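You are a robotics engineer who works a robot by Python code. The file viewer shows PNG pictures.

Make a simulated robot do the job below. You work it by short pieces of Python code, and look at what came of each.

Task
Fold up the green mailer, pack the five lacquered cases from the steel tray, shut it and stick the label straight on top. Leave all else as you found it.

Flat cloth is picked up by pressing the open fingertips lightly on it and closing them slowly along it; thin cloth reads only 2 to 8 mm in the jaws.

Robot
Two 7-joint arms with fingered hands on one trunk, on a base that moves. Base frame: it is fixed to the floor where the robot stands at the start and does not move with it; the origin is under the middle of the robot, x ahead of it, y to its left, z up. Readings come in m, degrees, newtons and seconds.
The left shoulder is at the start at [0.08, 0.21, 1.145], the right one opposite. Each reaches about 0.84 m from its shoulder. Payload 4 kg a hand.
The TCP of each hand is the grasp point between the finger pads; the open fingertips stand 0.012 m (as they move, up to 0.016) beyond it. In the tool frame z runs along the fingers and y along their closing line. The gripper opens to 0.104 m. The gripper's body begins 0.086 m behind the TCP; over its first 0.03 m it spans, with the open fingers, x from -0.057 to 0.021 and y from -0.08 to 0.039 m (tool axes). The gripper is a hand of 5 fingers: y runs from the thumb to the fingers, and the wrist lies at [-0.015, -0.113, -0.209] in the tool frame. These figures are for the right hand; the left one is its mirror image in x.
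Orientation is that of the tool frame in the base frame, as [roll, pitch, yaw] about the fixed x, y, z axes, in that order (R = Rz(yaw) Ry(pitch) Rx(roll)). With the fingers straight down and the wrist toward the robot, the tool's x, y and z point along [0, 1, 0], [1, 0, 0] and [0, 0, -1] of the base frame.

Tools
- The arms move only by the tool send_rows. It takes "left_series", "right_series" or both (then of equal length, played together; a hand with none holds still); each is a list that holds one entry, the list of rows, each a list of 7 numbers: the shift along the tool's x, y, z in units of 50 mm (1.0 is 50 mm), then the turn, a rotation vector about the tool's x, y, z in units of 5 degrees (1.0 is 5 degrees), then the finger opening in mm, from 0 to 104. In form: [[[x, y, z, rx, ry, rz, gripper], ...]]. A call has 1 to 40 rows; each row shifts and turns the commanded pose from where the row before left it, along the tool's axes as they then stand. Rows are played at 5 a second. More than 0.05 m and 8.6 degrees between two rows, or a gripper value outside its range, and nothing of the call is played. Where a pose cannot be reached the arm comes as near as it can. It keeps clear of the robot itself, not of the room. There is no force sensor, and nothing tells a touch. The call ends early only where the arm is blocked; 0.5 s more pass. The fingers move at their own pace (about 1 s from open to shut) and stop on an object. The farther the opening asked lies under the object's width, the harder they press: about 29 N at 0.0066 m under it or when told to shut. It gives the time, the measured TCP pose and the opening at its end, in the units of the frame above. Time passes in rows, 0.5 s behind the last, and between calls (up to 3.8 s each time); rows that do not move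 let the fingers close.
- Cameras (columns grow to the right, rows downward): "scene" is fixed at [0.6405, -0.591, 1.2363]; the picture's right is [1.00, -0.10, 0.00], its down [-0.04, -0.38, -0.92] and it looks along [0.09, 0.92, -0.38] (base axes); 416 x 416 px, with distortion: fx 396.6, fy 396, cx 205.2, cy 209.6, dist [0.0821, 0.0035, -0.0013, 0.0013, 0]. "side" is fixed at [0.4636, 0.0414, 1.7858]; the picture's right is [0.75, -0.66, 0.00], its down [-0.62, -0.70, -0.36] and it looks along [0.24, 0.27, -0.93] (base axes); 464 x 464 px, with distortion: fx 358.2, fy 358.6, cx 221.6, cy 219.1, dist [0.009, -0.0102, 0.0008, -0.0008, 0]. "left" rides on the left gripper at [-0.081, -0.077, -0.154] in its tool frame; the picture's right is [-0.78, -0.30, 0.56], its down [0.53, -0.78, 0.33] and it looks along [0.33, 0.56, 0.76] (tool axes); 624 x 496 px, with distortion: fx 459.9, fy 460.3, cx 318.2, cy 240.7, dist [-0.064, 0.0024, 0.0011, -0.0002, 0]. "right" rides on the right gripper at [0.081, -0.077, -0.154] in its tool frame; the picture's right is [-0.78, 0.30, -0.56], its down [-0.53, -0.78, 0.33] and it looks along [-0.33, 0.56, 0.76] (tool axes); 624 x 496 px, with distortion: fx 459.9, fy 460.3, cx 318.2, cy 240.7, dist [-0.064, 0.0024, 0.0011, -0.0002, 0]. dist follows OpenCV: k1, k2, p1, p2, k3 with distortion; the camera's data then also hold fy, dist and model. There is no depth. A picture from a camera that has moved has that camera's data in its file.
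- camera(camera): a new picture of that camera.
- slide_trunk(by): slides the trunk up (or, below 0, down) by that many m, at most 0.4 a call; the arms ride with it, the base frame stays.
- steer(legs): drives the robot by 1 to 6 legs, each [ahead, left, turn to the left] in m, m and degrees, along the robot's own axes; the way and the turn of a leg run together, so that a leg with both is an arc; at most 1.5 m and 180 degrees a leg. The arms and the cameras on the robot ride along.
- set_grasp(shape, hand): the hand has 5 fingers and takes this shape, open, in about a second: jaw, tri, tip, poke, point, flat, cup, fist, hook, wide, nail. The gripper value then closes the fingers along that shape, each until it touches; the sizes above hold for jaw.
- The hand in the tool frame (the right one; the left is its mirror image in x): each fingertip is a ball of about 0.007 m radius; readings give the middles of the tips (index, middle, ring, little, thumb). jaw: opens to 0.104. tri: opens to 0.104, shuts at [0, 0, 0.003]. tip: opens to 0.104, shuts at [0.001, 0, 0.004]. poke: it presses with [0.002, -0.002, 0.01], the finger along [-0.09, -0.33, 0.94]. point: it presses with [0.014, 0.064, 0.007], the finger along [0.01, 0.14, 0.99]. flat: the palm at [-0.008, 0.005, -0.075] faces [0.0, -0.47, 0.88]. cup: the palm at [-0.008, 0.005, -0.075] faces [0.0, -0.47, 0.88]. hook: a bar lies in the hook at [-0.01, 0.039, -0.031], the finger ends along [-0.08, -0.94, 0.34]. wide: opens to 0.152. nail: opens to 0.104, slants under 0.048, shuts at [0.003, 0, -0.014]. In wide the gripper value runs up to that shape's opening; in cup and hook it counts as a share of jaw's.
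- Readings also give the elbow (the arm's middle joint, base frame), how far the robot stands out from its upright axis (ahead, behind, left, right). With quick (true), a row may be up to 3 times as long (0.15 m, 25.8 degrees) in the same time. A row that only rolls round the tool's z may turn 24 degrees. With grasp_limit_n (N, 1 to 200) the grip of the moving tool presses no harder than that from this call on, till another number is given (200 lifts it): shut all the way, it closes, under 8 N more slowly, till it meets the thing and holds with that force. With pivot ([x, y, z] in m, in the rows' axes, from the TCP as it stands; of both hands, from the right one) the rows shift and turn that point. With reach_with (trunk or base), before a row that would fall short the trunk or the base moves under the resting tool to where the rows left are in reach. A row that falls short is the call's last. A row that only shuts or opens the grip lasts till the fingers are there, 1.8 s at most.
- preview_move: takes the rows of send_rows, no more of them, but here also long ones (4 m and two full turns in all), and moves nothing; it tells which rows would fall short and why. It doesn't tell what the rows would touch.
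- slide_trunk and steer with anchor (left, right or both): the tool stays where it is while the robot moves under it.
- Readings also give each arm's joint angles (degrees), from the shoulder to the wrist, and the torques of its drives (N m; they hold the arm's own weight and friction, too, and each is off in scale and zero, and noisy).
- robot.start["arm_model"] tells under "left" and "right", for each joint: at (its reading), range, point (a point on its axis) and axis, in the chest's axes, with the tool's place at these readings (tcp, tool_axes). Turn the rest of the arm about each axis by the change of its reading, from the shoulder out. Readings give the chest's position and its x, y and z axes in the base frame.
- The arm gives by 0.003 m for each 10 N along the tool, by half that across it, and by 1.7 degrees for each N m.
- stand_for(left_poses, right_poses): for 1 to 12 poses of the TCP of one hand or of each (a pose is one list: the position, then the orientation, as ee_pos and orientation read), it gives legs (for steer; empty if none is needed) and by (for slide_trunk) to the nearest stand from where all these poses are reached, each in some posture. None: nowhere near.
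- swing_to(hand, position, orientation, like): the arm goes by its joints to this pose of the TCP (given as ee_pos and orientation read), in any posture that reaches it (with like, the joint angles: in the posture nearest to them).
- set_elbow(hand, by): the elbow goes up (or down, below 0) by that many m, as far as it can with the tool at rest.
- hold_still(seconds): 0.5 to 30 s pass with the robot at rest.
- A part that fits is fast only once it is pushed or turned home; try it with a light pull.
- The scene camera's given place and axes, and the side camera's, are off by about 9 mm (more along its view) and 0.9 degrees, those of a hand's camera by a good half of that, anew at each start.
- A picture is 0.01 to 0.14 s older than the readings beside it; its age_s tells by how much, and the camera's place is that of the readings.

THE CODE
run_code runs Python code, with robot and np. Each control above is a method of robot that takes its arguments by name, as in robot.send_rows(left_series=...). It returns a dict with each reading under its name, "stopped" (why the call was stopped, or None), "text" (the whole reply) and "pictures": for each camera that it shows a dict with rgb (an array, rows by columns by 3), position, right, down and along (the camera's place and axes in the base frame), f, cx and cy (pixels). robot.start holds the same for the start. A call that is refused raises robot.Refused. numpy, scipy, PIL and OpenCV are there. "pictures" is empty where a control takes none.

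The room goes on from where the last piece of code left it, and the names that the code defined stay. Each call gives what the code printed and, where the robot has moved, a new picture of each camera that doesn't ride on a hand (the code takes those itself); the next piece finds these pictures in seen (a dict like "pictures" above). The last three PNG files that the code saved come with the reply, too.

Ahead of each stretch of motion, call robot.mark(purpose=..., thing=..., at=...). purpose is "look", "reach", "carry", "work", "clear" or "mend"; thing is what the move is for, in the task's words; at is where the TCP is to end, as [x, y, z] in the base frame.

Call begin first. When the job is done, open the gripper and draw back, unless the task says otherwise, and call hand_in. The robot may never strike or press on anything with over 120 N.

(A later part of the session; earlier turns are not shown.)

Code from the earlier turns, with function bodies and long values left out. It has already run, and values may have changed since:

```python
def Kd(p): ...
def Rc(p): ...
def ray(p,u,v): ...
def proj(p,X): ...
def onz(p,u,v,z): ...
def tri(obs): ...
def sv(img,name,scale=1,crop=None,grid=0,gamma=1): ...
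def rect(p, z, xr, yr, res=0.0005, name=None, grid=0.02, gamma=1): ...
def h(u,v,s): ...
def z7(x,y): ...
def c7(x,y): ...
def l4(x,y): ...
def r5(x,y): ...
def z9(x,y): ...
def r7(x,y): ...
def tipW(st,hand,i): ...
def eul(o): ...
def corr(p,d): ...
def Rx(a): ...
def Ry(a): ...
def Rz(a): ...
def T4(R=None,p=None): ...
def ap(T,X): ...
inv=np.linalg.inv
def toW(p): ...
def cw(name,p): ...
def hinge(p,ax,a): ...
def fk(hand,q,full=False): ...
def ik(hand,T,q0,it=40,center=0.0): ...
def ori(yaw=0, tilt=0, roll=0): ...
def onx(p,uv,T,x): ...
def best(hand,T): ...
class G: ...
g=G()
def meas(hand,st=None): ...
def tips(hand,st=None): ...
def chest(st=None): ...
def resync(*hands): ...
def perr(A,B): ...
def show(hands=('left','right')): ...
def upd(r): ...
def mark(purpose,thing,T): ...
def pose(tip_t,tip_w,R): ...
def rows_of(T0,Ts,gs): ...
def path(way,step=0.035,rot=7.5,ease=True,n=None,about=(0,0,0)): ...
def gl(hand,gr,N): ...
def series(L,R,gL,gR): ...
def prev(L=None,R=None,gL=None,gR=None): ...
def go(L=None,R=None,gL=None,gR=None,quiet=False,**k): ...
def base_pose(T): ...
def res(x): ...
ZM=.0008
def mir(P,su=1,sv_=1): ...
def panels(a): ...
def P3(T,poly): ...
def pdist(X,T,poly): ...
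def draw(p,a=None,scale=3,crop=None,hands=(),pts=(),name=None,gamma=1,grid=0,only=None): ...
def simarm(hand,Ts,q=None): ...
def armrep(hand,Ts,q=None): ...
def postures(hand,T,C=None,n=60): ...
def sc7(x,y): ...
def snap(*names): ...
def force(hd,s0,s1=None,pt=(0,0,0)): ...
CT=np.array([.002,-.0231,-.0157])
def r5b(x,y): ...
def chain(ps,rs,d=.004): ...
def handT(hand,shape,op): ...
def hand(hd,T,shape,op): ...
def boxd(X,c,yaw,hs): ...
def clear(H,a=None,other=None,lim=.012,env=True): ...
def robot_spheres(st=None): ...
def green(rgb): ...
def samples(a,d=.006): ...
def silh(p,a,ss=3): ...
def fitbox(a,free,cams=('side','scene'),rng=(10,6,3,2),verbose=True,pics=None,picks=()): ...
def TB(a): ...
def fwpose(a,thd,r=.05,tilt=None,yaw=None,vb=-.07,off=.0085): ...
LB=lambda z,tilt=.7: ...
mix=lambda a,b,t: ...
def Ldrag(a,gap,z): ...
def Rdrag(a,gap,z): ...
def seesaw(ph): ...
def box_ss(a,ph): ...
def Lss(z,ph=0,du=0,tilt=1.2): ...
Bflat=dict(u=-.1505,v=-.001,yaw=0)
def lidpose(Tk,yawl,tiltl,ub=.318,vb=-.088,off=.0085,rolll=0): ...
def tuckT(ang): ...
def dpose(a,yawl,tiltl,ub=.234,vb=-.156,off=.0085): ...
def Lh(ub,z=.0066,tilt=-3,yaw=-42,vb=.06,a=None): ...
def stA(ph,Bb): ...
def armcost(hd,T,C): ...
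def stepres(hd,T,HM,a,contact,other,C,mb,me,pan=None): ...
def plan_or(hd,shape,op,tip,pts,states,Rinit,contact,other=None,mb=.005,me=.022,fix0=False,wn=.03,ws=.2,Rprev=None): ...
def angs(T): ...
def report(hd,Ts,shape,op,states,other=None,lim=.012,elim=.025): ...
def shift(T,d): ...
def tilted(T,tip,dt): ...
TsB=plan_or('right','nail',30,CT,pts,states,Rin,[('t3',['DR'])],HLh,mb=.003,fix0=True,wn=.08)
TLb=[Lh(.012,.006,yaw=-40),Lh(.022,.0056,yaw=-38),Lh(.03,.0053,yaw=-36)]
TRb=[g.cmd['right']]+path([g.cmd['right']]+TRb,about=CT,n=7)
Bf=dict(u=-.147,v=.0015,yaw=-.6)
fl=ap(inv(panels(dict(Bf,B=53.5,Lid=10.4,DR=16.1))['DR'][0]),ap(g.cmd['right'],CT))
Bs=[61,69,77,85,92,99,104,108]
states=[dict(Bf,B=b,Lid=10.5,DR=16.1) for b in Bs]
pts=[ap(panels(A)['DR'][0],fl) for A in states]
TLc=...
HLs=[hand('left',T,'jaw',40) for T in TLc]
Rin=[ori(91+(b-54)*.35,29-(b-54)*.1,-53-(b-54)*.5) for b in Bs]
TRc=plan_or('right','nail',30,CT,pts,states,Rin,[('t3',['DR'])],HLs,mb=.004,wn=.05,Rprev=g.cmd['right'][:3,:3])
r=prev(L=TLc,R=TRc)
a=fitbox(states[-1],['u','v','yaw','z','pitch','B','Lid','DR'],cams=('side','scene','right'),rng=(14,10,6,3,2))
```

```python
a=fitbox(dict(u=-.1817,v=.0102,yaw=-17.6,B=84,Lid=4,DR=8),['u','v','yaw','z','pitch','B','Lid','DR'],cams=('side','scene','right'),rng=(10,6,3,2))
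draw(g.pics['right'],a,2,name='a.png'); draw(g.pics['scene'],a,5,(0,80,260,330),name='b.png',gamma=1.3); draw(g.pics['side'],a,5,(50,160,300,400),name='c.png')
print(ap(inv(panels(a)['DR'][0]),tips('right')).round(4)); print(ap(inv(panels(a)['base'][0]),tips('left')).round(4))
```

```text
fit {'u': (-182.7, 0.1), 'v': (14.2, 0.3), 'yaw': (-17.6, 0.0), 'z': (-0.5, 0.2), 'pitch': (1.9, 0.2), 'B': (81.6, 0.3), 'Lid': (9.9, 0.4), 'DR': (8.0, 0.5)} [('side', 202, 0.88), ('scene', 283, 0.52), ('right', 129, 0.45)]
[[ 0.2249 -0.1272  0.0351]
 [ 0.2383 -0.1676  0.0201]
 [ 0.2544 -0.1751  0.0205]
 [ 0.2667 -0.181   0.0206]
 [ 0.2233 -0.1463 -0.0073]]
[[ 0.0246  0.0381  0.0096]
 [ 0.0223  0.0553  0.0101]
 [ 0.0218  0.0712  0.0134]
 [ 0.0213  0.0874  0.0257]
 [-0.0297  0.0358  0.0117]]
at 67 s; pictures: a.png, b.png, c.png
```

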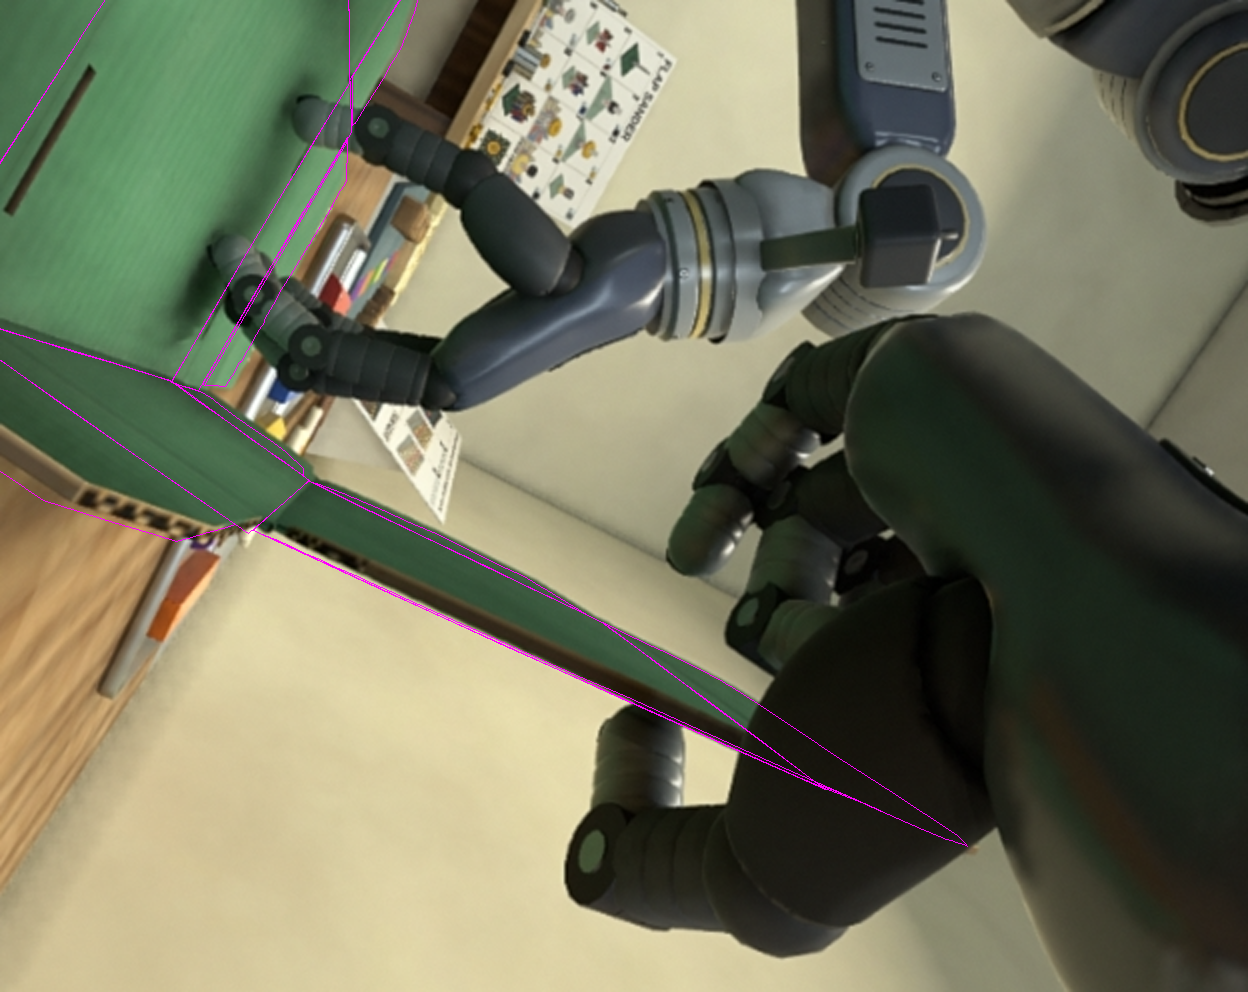

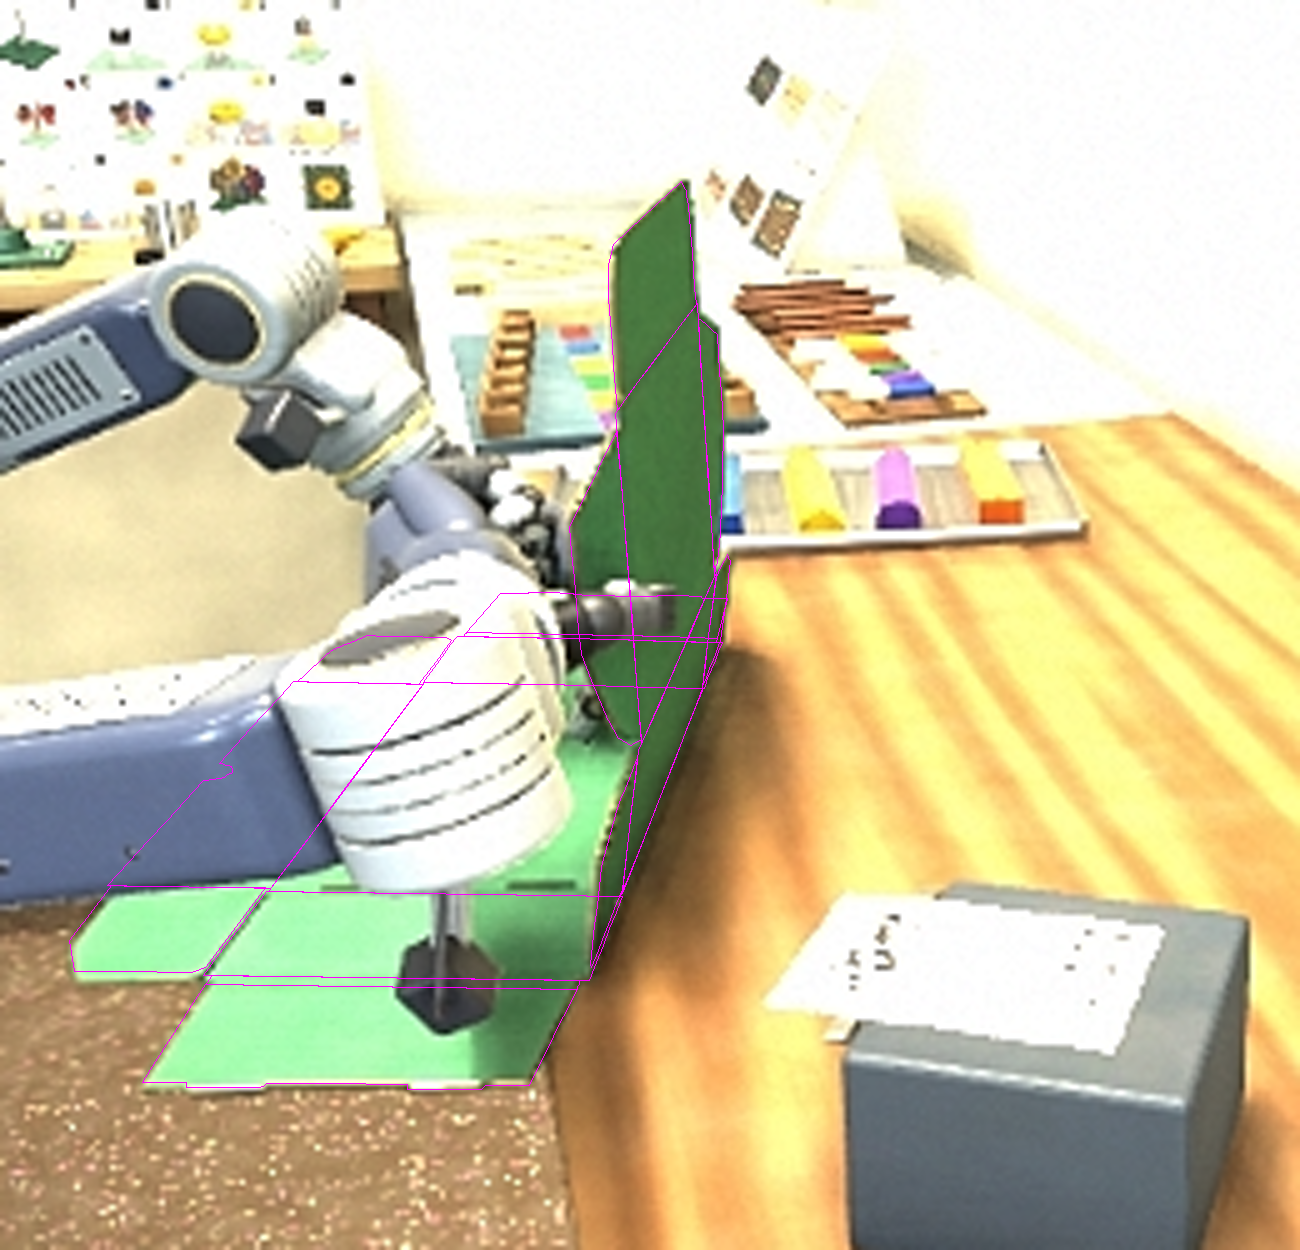

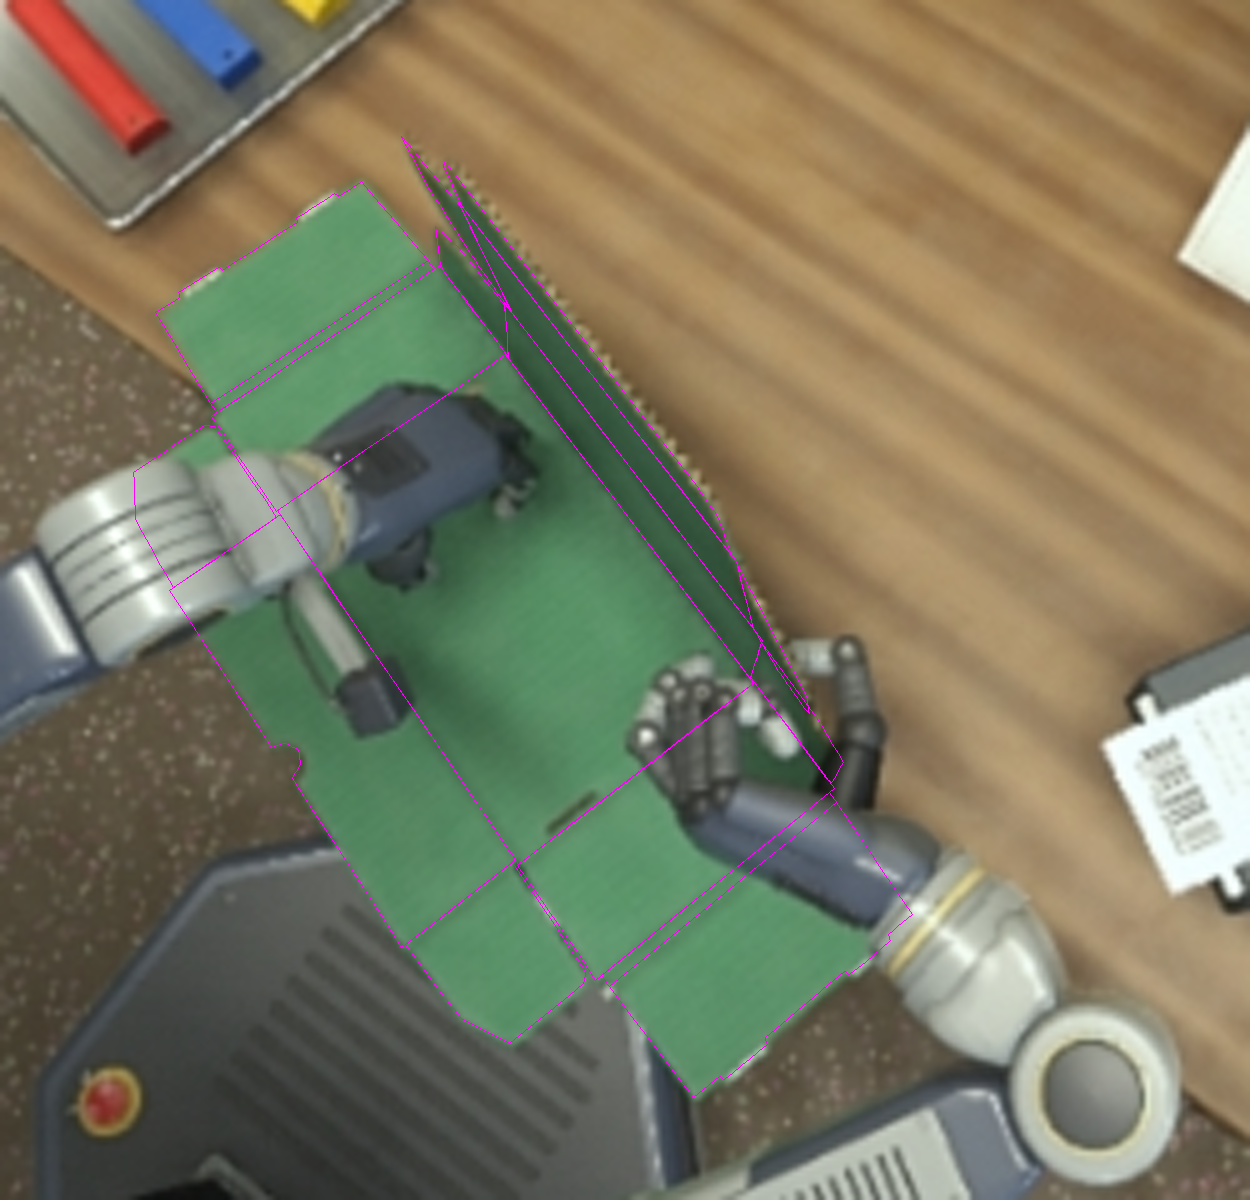

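```python
a=fitbox(dict(a,pitch=0,z=.0005),['u','v','yaw','B','Lid','DR'],cams=('side','scene','right'),rng=(4,3,2))
Bf=dict(u=a['u'],v=a['v'],yaw=a['yaw'])
fl=ap(inv(panels(a)['DR'][0]),ap(g.cmd['right'],CT)); print(fl)
Bs=[a['B']+5,a['B']+11,98,102,104]; states=[dict(a,B=b) for b in Bs]
pts=[ap(panels(A)['DR'][0],fl+[.001*i,0,0]) for i,A in enumerate(states)]
Lp=shift(g.cmd['left'],[0,0,-.004]); HL=hand('left',shift(meas('left'),[0,0,-.001]),'jaw',39)
TRc=[pose(CT,p_,ori(105-2.5*(i+1),29+.5*i,-83+i*.5)) for i,p_ in enumerate(pts)]
report('right',TRc,'nail',30,states,HL)
for A in states: print(round(A['B']),clear(HL,A,env=False,lim=.02))
armrep('right',TRc); r=prev(L=[Lp],R=[g.cmd['right']]*2+TRc)
```

```text
fit {'u': (-181.8, 0.1), 'v': (13.5, 0.3), 'yaw': (-17.5, 0.0), 'B': (80.1, 0.3), 'Lid': (9.5, 0.4), 'DR': (8.1, 0.6)} [('side', 201, 0.96), ('scene', 293, 0.97), ('right', 122, 0.33)]
[ 0.21886069 -0.14549116 -0.00623727]
0 (103, 29, -83) {'DR': ('t3', -1.1)}
1 (100, 29, -82) {'DR': ('t3', -1.1)}
2 (98, 30, -82) {'DR': ('t3', -1.1)}
3 (95, 31, -82) {'DR': ('r2', -1.8)}
4 (93, 31, -81) {'DR': ('r2', -3.2)}
85 {'base': ('i3', -1.7)}
91 {'base': ('i3', -1.7), 'B': ('m1', 15.7), 'Lid': ('m1', 18.8)}
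98 {'base': ('i3', -1.7), 'B': ('m1', 10.0), 'Lid': ('m1', 6.8)}
102 {'base': ('i3', -1.7), 'B': ('m1', 6.0), 'Lid': ('palm', -0.3)}
104 {'base': ('i3', -1.7), 'B': ('m1', 3.6), 'Lid': ('palm', -4.1)}
right rows 5 maxerr 0.0 minmargin 5.3 q end [ -12.  -16.   34.  113.   96.  -91. -163.] elbow [-0.58 -0.22  0.11] min elbow z 0.094
preview: every row is in reach
left fingertips at the last pose, as now bent (base frame): [[0.49, 0.358, 0.822], [0.49, 0.375, 0.822], [0.49, 0.391, 0.826], [0.491, 0.408, 0.838], [0.436, 0.36, 0.826]]
right fingertips at the last pose, as now bent (base frame): [[0.449, 0.205, 0.966], [0.448, 0.162, 0.979], [0.447, 0.155, 0.996], [0.444, 0.15, 1.009], [0.481, 0.172, 0.963]]
at 67 s; pictures: scene, side
```

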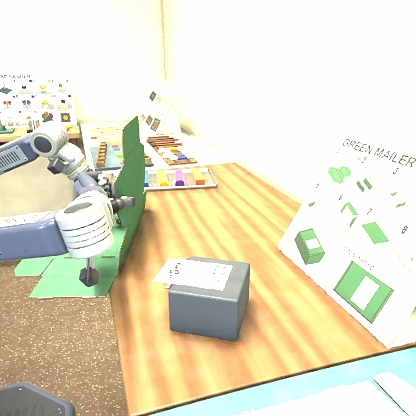

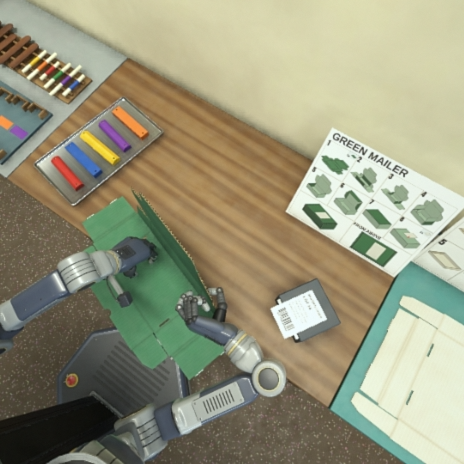

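```python
Bs=[85,91,96,100,102]; states=[dict(a,B=b) for b in Bs]
pts=[ap(panels(A)['DR'][0],fl+[.001*i,0,0]) for i,A in enumerate(states)]
TRc=[pose(CT,p_,ori(105-1.5*(i+1),29+2.2*(i+1),-83-i*.6)) for i,p_ in enumerate(pts)]
report('right',TRc,'nail',30,states,HL); armrep('right',TRc)
r=prev(L=[shift(g.cmd['left'],[0,0,-.002]),Lp],R=[g.cmd['right']]*2+TRc)
if 'short' not in r['text']:
    mark('work','green mailer back wall',TRc[-1]); go(L=[shift(g.cmd['left'],[0,0,-.002]),Lp],R=[g.cmd['right']]*2+TRc); snap()
    a=fitbox(dict(states[-1],B=98),['u','v','yaw','B','Lid','DR'],cams=('side','scene','right'),rng=(14,10,6,3,2))
    draw(g.pics['right'],a,2,name='a.png'); draw(g.pics['scene'],a,5,(0,80,260,330),name='b.png',gamma=1.3); draw(g.pics['side'],a,5,(50,160,300,400),name='c.png')
```

```text
0 (104, 31, -83) {'DR': ('t3', -1.1)}
1 (102, 33, -84) {'DR': ('t3', -1.2)}
2 (100, 36, -84) {'DR': ('t3', -1.2)}
3 (99, 38, -85) {'DR': ('t3', -1.2)}
4 (98, 40, -85) {'DR': ('r2', -2.1)}
right rows 5 maxerr 0.0 minmargin 2.1 q end [  -4.   -3.   33.  102.   94. -113. -165.] elbow [-0.51 -0.2   0.09] min elbow z 0.093
preview: every row is in reach
left fingertips at the last pose, as now bent (base frame): [[0.49, 0.358, 0.822], [0.49, 0.375, 0.822], [0.49, 0.391, 0.826], [0.491, 0.408, 0.838], [0.436, 0.36, 0.826]]
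right fingertips at the last pose, as now bent (base frame): [[0.447, 0.196, 0.967], [0.455, 0.154, 0.978], [0.455, 0.146, 0.995], [0.453, 0.139, 1.007], [0.486, 0.172, 0.964]]
t 68.9 stopped None chest [-0.561  0.002  0.393]
left tcp [-0.1722  0.0534  0.0133] err [-0.7 -1.2  6.9] [-0.3 -1.1 -0.5] gap 0.039 q [26.8, -3.0, -56.6, 114.0, -14.1, -79.1, 18.7] elbow [-0.51   0.213  0.097]
   tips [[-0.1477, 0.043, 0.0083], [-0.1446, 0.0601, 0.0088], [-0.1402, 0.0754, 0.0121], [-0.1355, 0.0908, 0.0244], [-0.2001, 0.0572, 0.0117]]
   tool tips [[-0.0063, 0.026, 0.0042], [0.011, 0.0263, 0.0036], [0.0268, 0.0281, 0.0002], [0.0428, 0.0299, -0.0122], [-0.0006, -0.0281, 0.0025]] tau [0.64, -0.51, 0.68, -0.57, -0.26, -0.59, -0.12]
right tcp [-0.2014 -0.1093  0.1447] err [-1.  -0.8 -0.5] [ 0.2 -0.1 -0.1] gap 0.0309 q [-2.2, -2.8, 31.2, 102.5, 94.7, -113.1, -165.1] elbow [-0.514 -0.196  0.097]
   tips [[-0.2268, -0.1031, 0.1444], [-0.2284, -0.1466, 0.1562], [-0.232, -0.154, 0.172], [-0.2346, -0.1599, 0.184], [-0.1945, -0.1362, 0.143]]
   tool tips [[0.0022, 0.0229, -0.0125], [-0.0091, -0.0048, -0.0463], [-0.0245, -0.0063, -0.0551], [-0.0362, -0.0077, -0.0619], [0.0013, -0.0233, -0.015]] tau [-0.59, 4.75, -1.32, 6.1, 2.06, -0.13, -0.07]
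fit {'u': (-182.7, 0.1), 'v': (13.8, 0.3), 'yaw': (-17.7, 0.0), 'B': (104.9, 0.3), 'Lid': (2.9, 0.4), 'DR': (7.3, 0.4)} [('side', 238, 0.5), ('scene', 269, 0.51), ('right', 124, 0.25)]
at 69 s; pictures: scene, side, a.png, b.png, c.png
```

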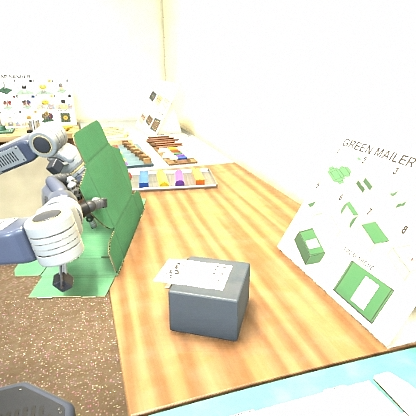

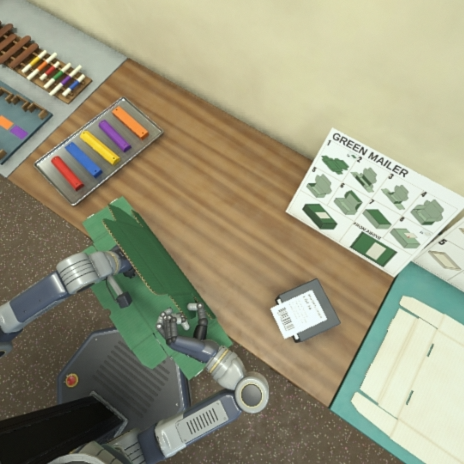

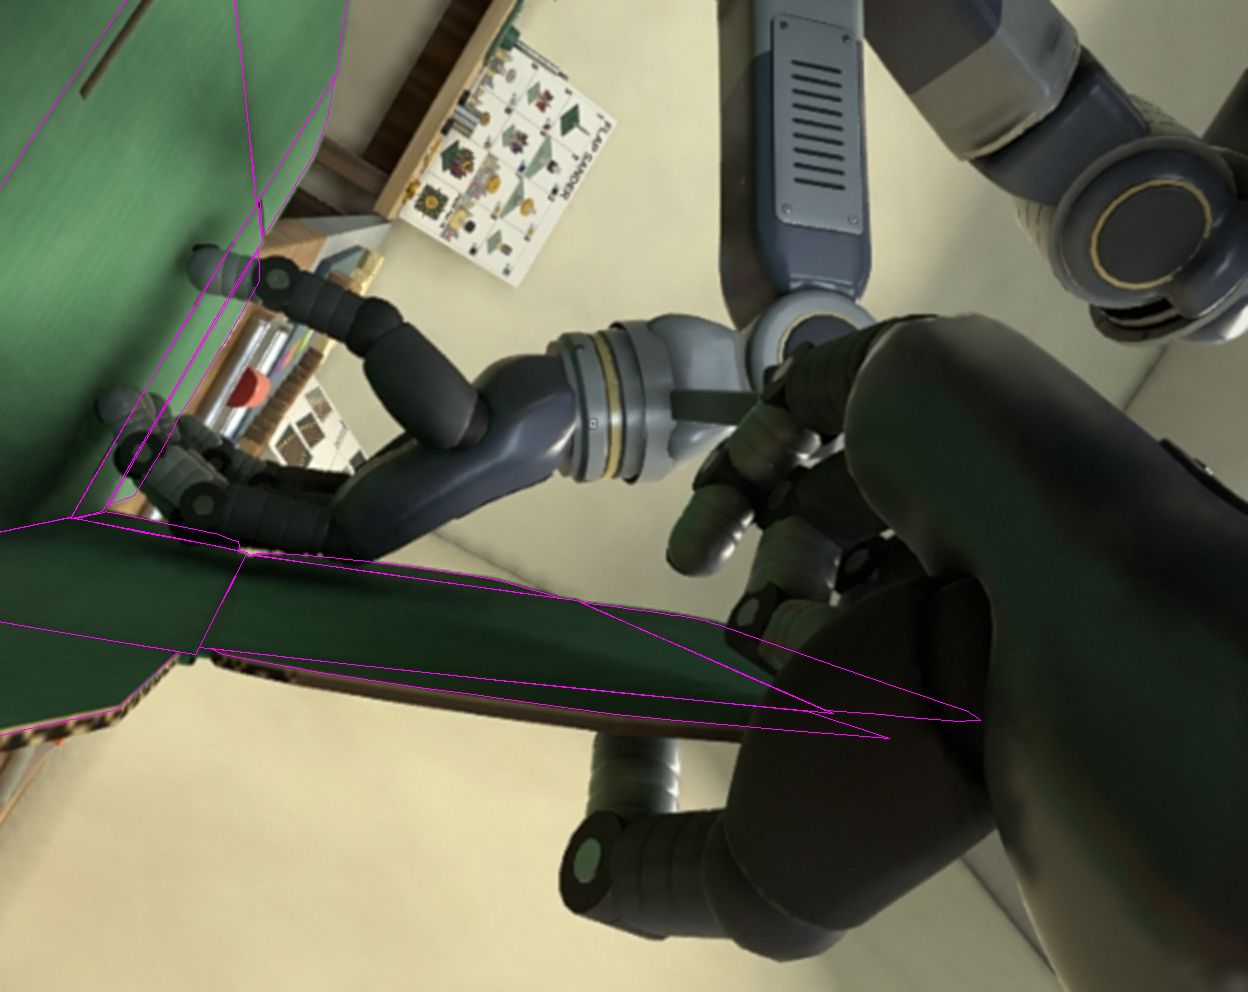

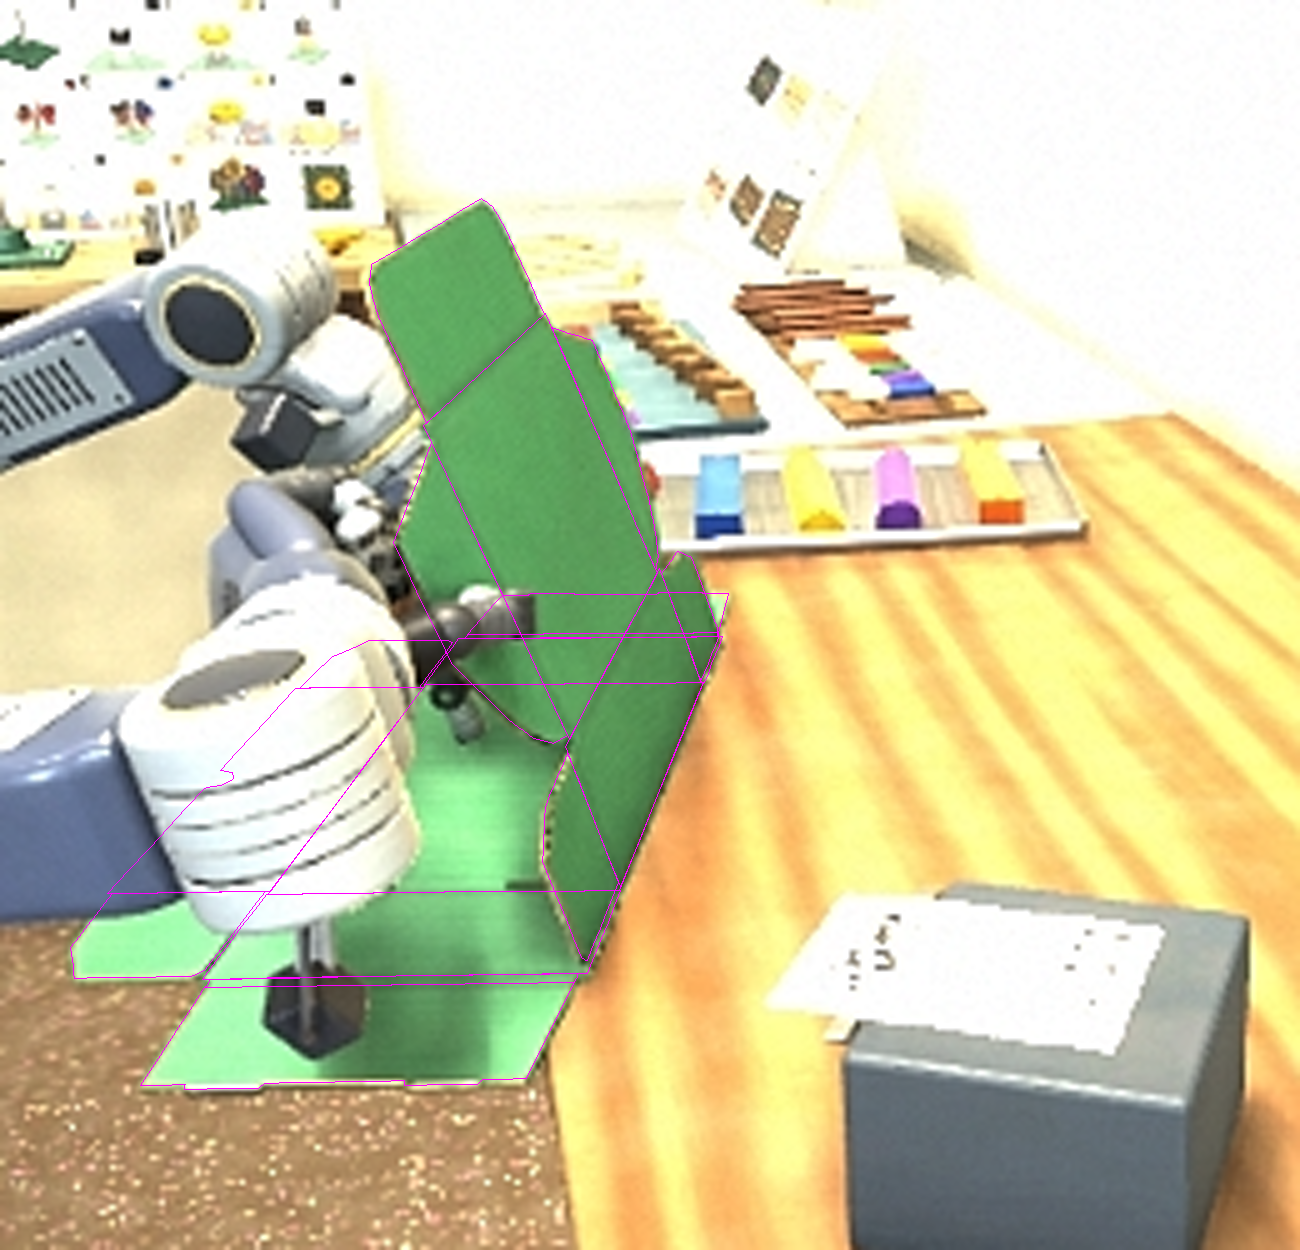

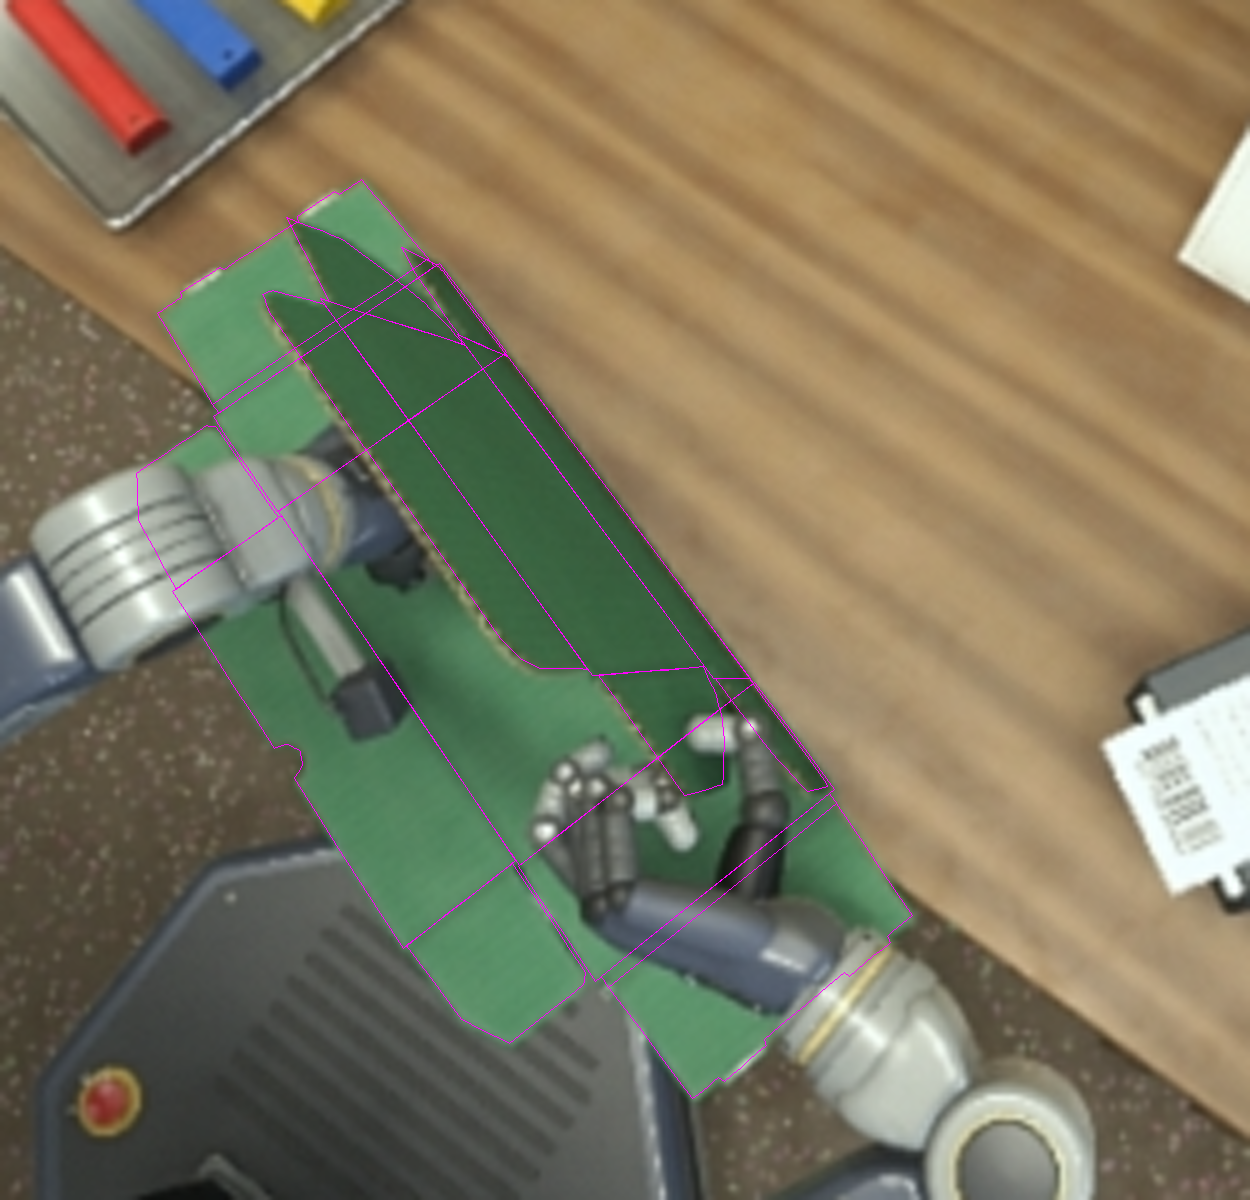

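```python
A0=dict(a); Bf=dict(u=a['u'],v=a['v'],yaw=a['yaw'])
def unl(B,o): 
    A=dict(Bf,B=B,Lid=0,DR=2); return pose(CT,ap(panels(A)['DR'][0],[.222,-.148,ZM-.0085]),ori(*o)),A
pl=[unl(103,(98,38,-84)),unl(96,(99,35,-83)),unl(89,(100,32,-81)),unl(84,(101,30,-79)),unl(81,(101,29,-78))]
TRd=[p_[0] for p_ in pl]; report('right',TRd,'nail',30,[p_[1] for p_ in pl])
mark('work','green mailer back wall',TRd[-1]); go(R=TRd); snap()
a=fitbox(dict(Bf,B=84,Lid=0,DR=2),['u','v','yaw','B','Lid','DR'],cams=('side','scene','right'),rng=(14,10,6,3,2))
draw(g.pics['right'],a,2,name='a.png'); draw(g.pics['scene'],a,5,(0,80,260,330),name='b.png',gamma=1.3)
print(ap(inv(panels(a)['DR'][0]),tips('right')).round(4))
```

```text
0 (98, 38, -84) {'DR': ('t3', 0.3)}
1 (99, 35, -83) {'DR': ('t3', 0.3)}
2 (100, 32, -81) {'DR': ('t3', 0.3)}
3 (101, 30, -79) {'DR': ('t3', 0.3)}
4 (101, 29, -78) {'DR': ('t3', 0.4)}
t 71.1 stopped None chest [-0.56   0.002  0.393]
right tcp [-0.1293 -0.1319  0.148 ] err [ 1.1 -0.4  1.5] [ 0.1 -0.2 -0.1] gap 0.0295 q [-0.3, 9.0, 31.7, 96.5, 85.3, -110.4, -155.8] elbow [-0.453 -0.196  0.095]
   tips [[-0.1536, -0.1224, 0.1504], [-0.1591, -0.1648, 0.1647], [-0.1617, -0.171, 0.1812], [-0.1635, -0.176, 0.1937], [-0.1268, -0.1591, 0.1469]]
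   tool tips [[0.0022, 0.0229, -0.0125], [-0.0091, -0.0048, -0.0463], [-0.0245, -0.0063, -0.0551], [-0.0362, -0.0077, -0.0619], [0.0016, -0.0226, -0.0153]] tau [0.27, 6.98, -1.1, 4.82, 1.21, 0.32, -0.16]
fit {'u': (-182.1, 0.2), 'v': (13.4, 0.2), 'yaw': (-17.8, 0.0), 'B': (78.4, 0.3), 'Lid': (3.3, 0.4), 'DR': (5.4, 0.4)} [('side', 193, 1.52), ('scene', 290, 0.99), ('right', 142, 0.22)]
[[ 0.222  -0.1235  0.031 ]
 [ 0.2373 -0.1649  0.0215]
 [ 0.2536 -0.1718  0.0237]
 [ 0.2659 -0.1773  0.0253]
 [ 0.2239 -0.1467 -0.0082]]
at 71 s; pictures: scene, side, a.png, b.png
```

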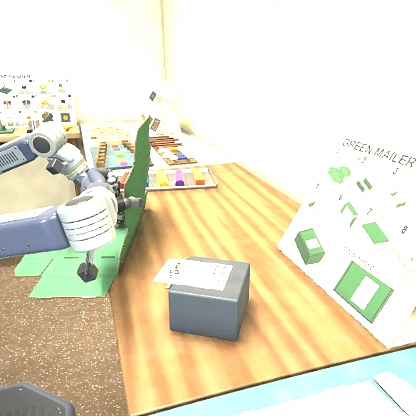

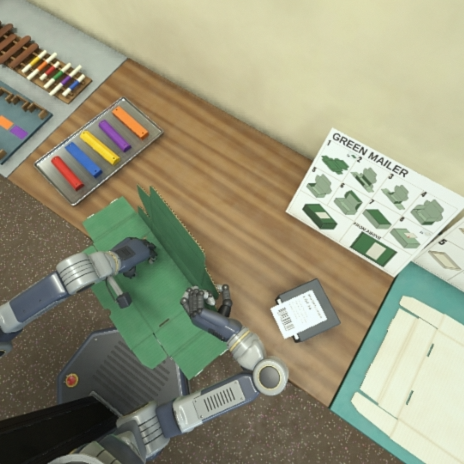

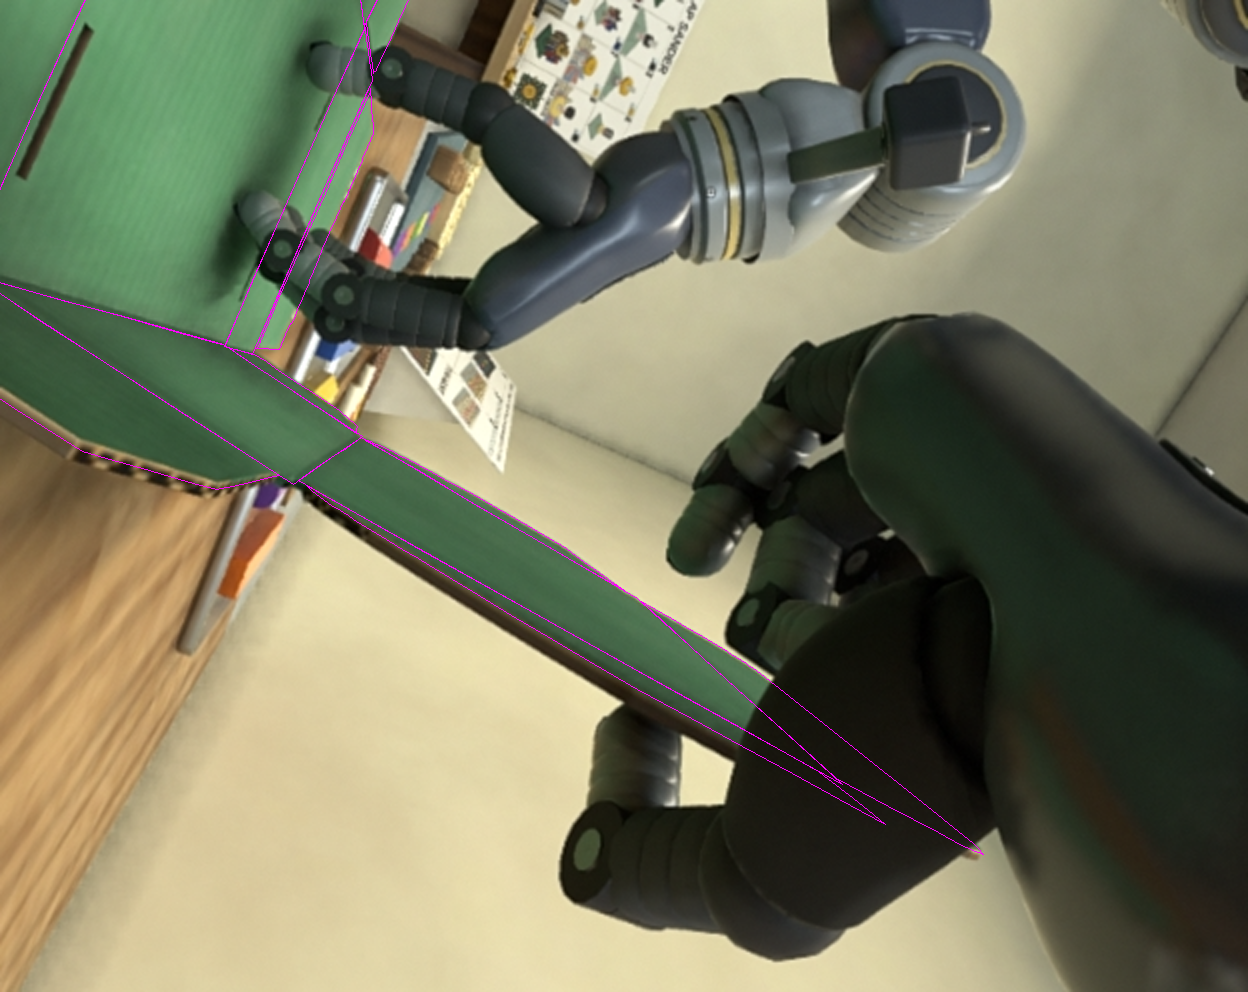

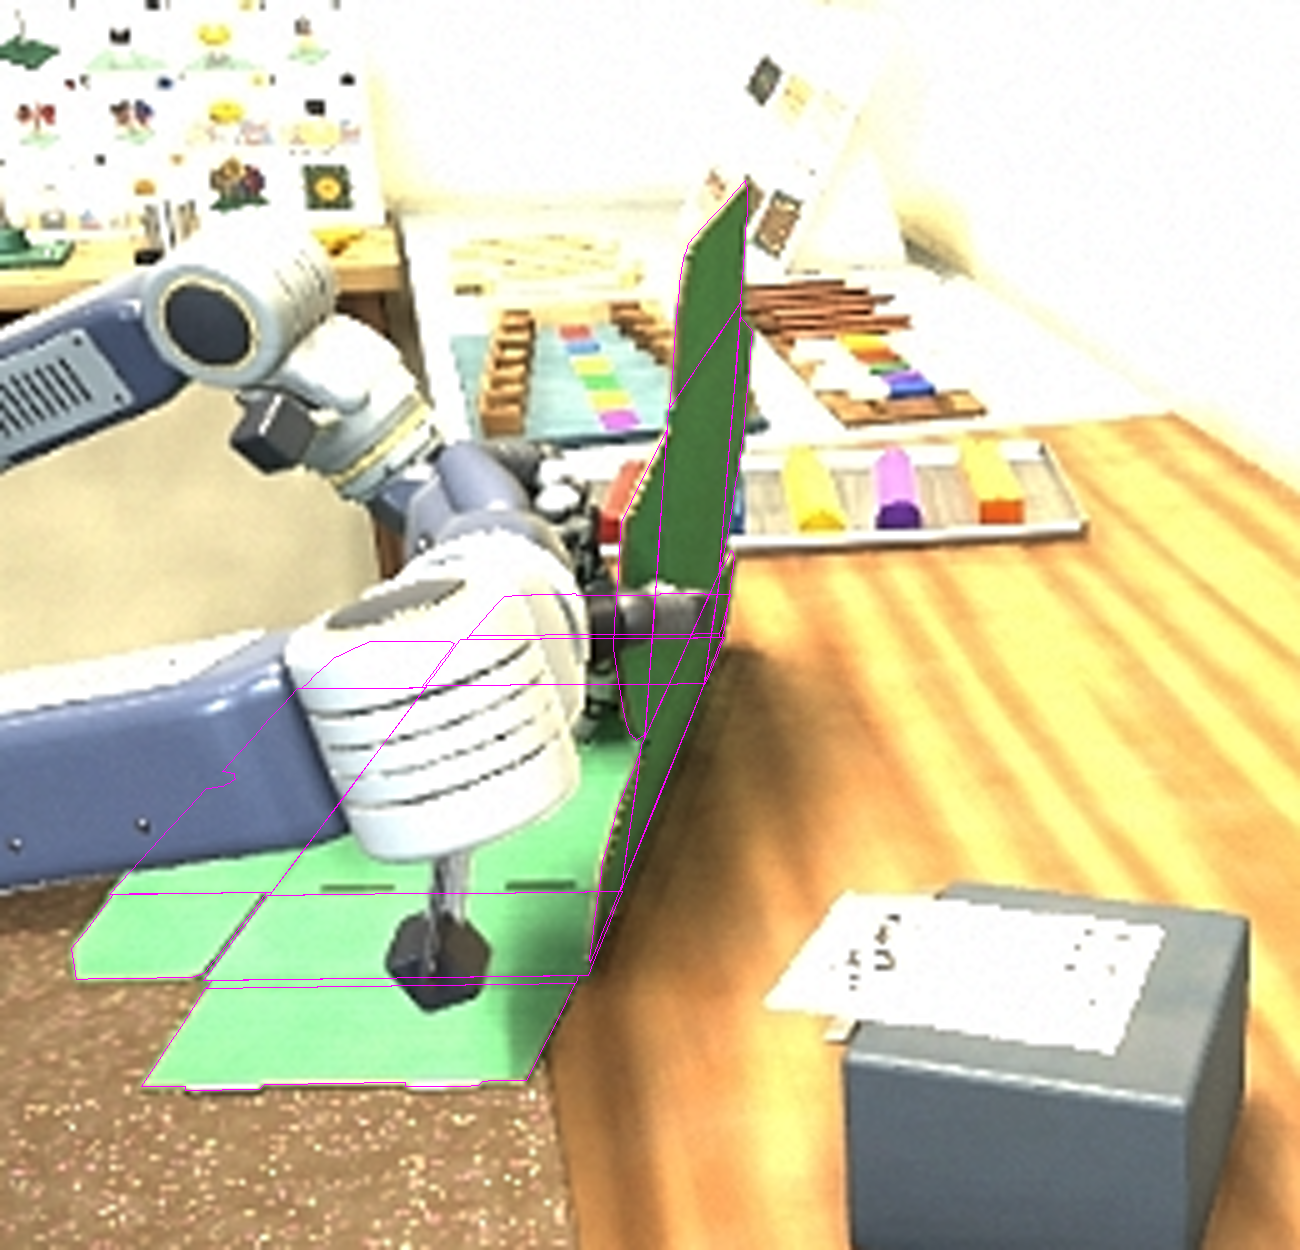

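```python
pl=[unl(76,(99,28,-74)),unl(70,(97,28,-70)),unl(66,(96,28,-67))]
TRd=[p_[0] for p_ in pl]; report('right',TRd,'nail',30,[p_[1] for p_ in pl])
mark('clear','green mailer back wall',TRd[-1]); go(R=TRd); snap()
a=fitbox(dict(Bf,B=68,Lid=0,DR=2),['u','v','yaw','B','Lid','DR'],cams=('side','scene','right'),rng=(14,10,6,3,2))
draw(g.pics['right'],a,2,name='a.png'); draw(g.pics['scene'],a,5,(0,80,260,330),name='b.png',gamma=1.3)
print(ap(inv(panels(a)['DR'][0]),tips('right')).round(4))
```

```text
0 (99, 28, -74) {'DR': ('t3', 0.4)}
1 (97, 28, -70) {'DR': ('t3', 0.4)}
2 (96, 28, -67) {'DR': ('t3', 0.4)}
t 72.2 stopped None chest [-0.56   0.002  0.393]
right tcp [-0.091  -0.1418  0.1347] err [1.8 0.6 1.6] [ 0.2 -0.2  0. ] gap 0.0309 q [0.2, 14.4, 30.7, 93.2, 77.2, -106.9, -145.5] elbow [-0.423 -0.196  0.098]
   tips [[-0.1133, -0.1298, 0.1412], [-0.1201, -0.1711, 0.158], [-0.1201, -0.1766, 0.1749], [-0.12, -0.1811, 0.1878], [-0.0913, -0.1701, 0.1346]]
   tool tips [[0.0022, 0.0229, -0.0125], [-0.0091, -0.0048, -0.0463], [-0.0245, -0.0063, -0.0551], [-0.0362, -0.0077, -0.0619], [0.0013, -0.0234, -0.0159]] tau [-0.07, 7.96, -0.88, 5.56, 1.33, 0.46, -0.14]
fit {'u': (-182.5, 0.2), 'v': (12.5, 0.2), 'yaw': (-17.7, 0.0), 'B': (65.0, 0.3), 'Lid': (1.4, 0.3), 'DR': (4.8, 0.4)} [('side', 210, 0.51), ('scene', 130, 0.53), ('right', 109, 0.25)]
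[[ 0.2172 -0.1167  0.0266]
 [ 0.235  -0.1581  0.0244]
 [ 0.2512 -0.1638  0.0291]
 [ 0.2636 -0.1683  0.0326]
 [ 0.2245 -0.1456 -0.009 ]]
at 72 s; pictures: scene, side, a.png, b.png
```

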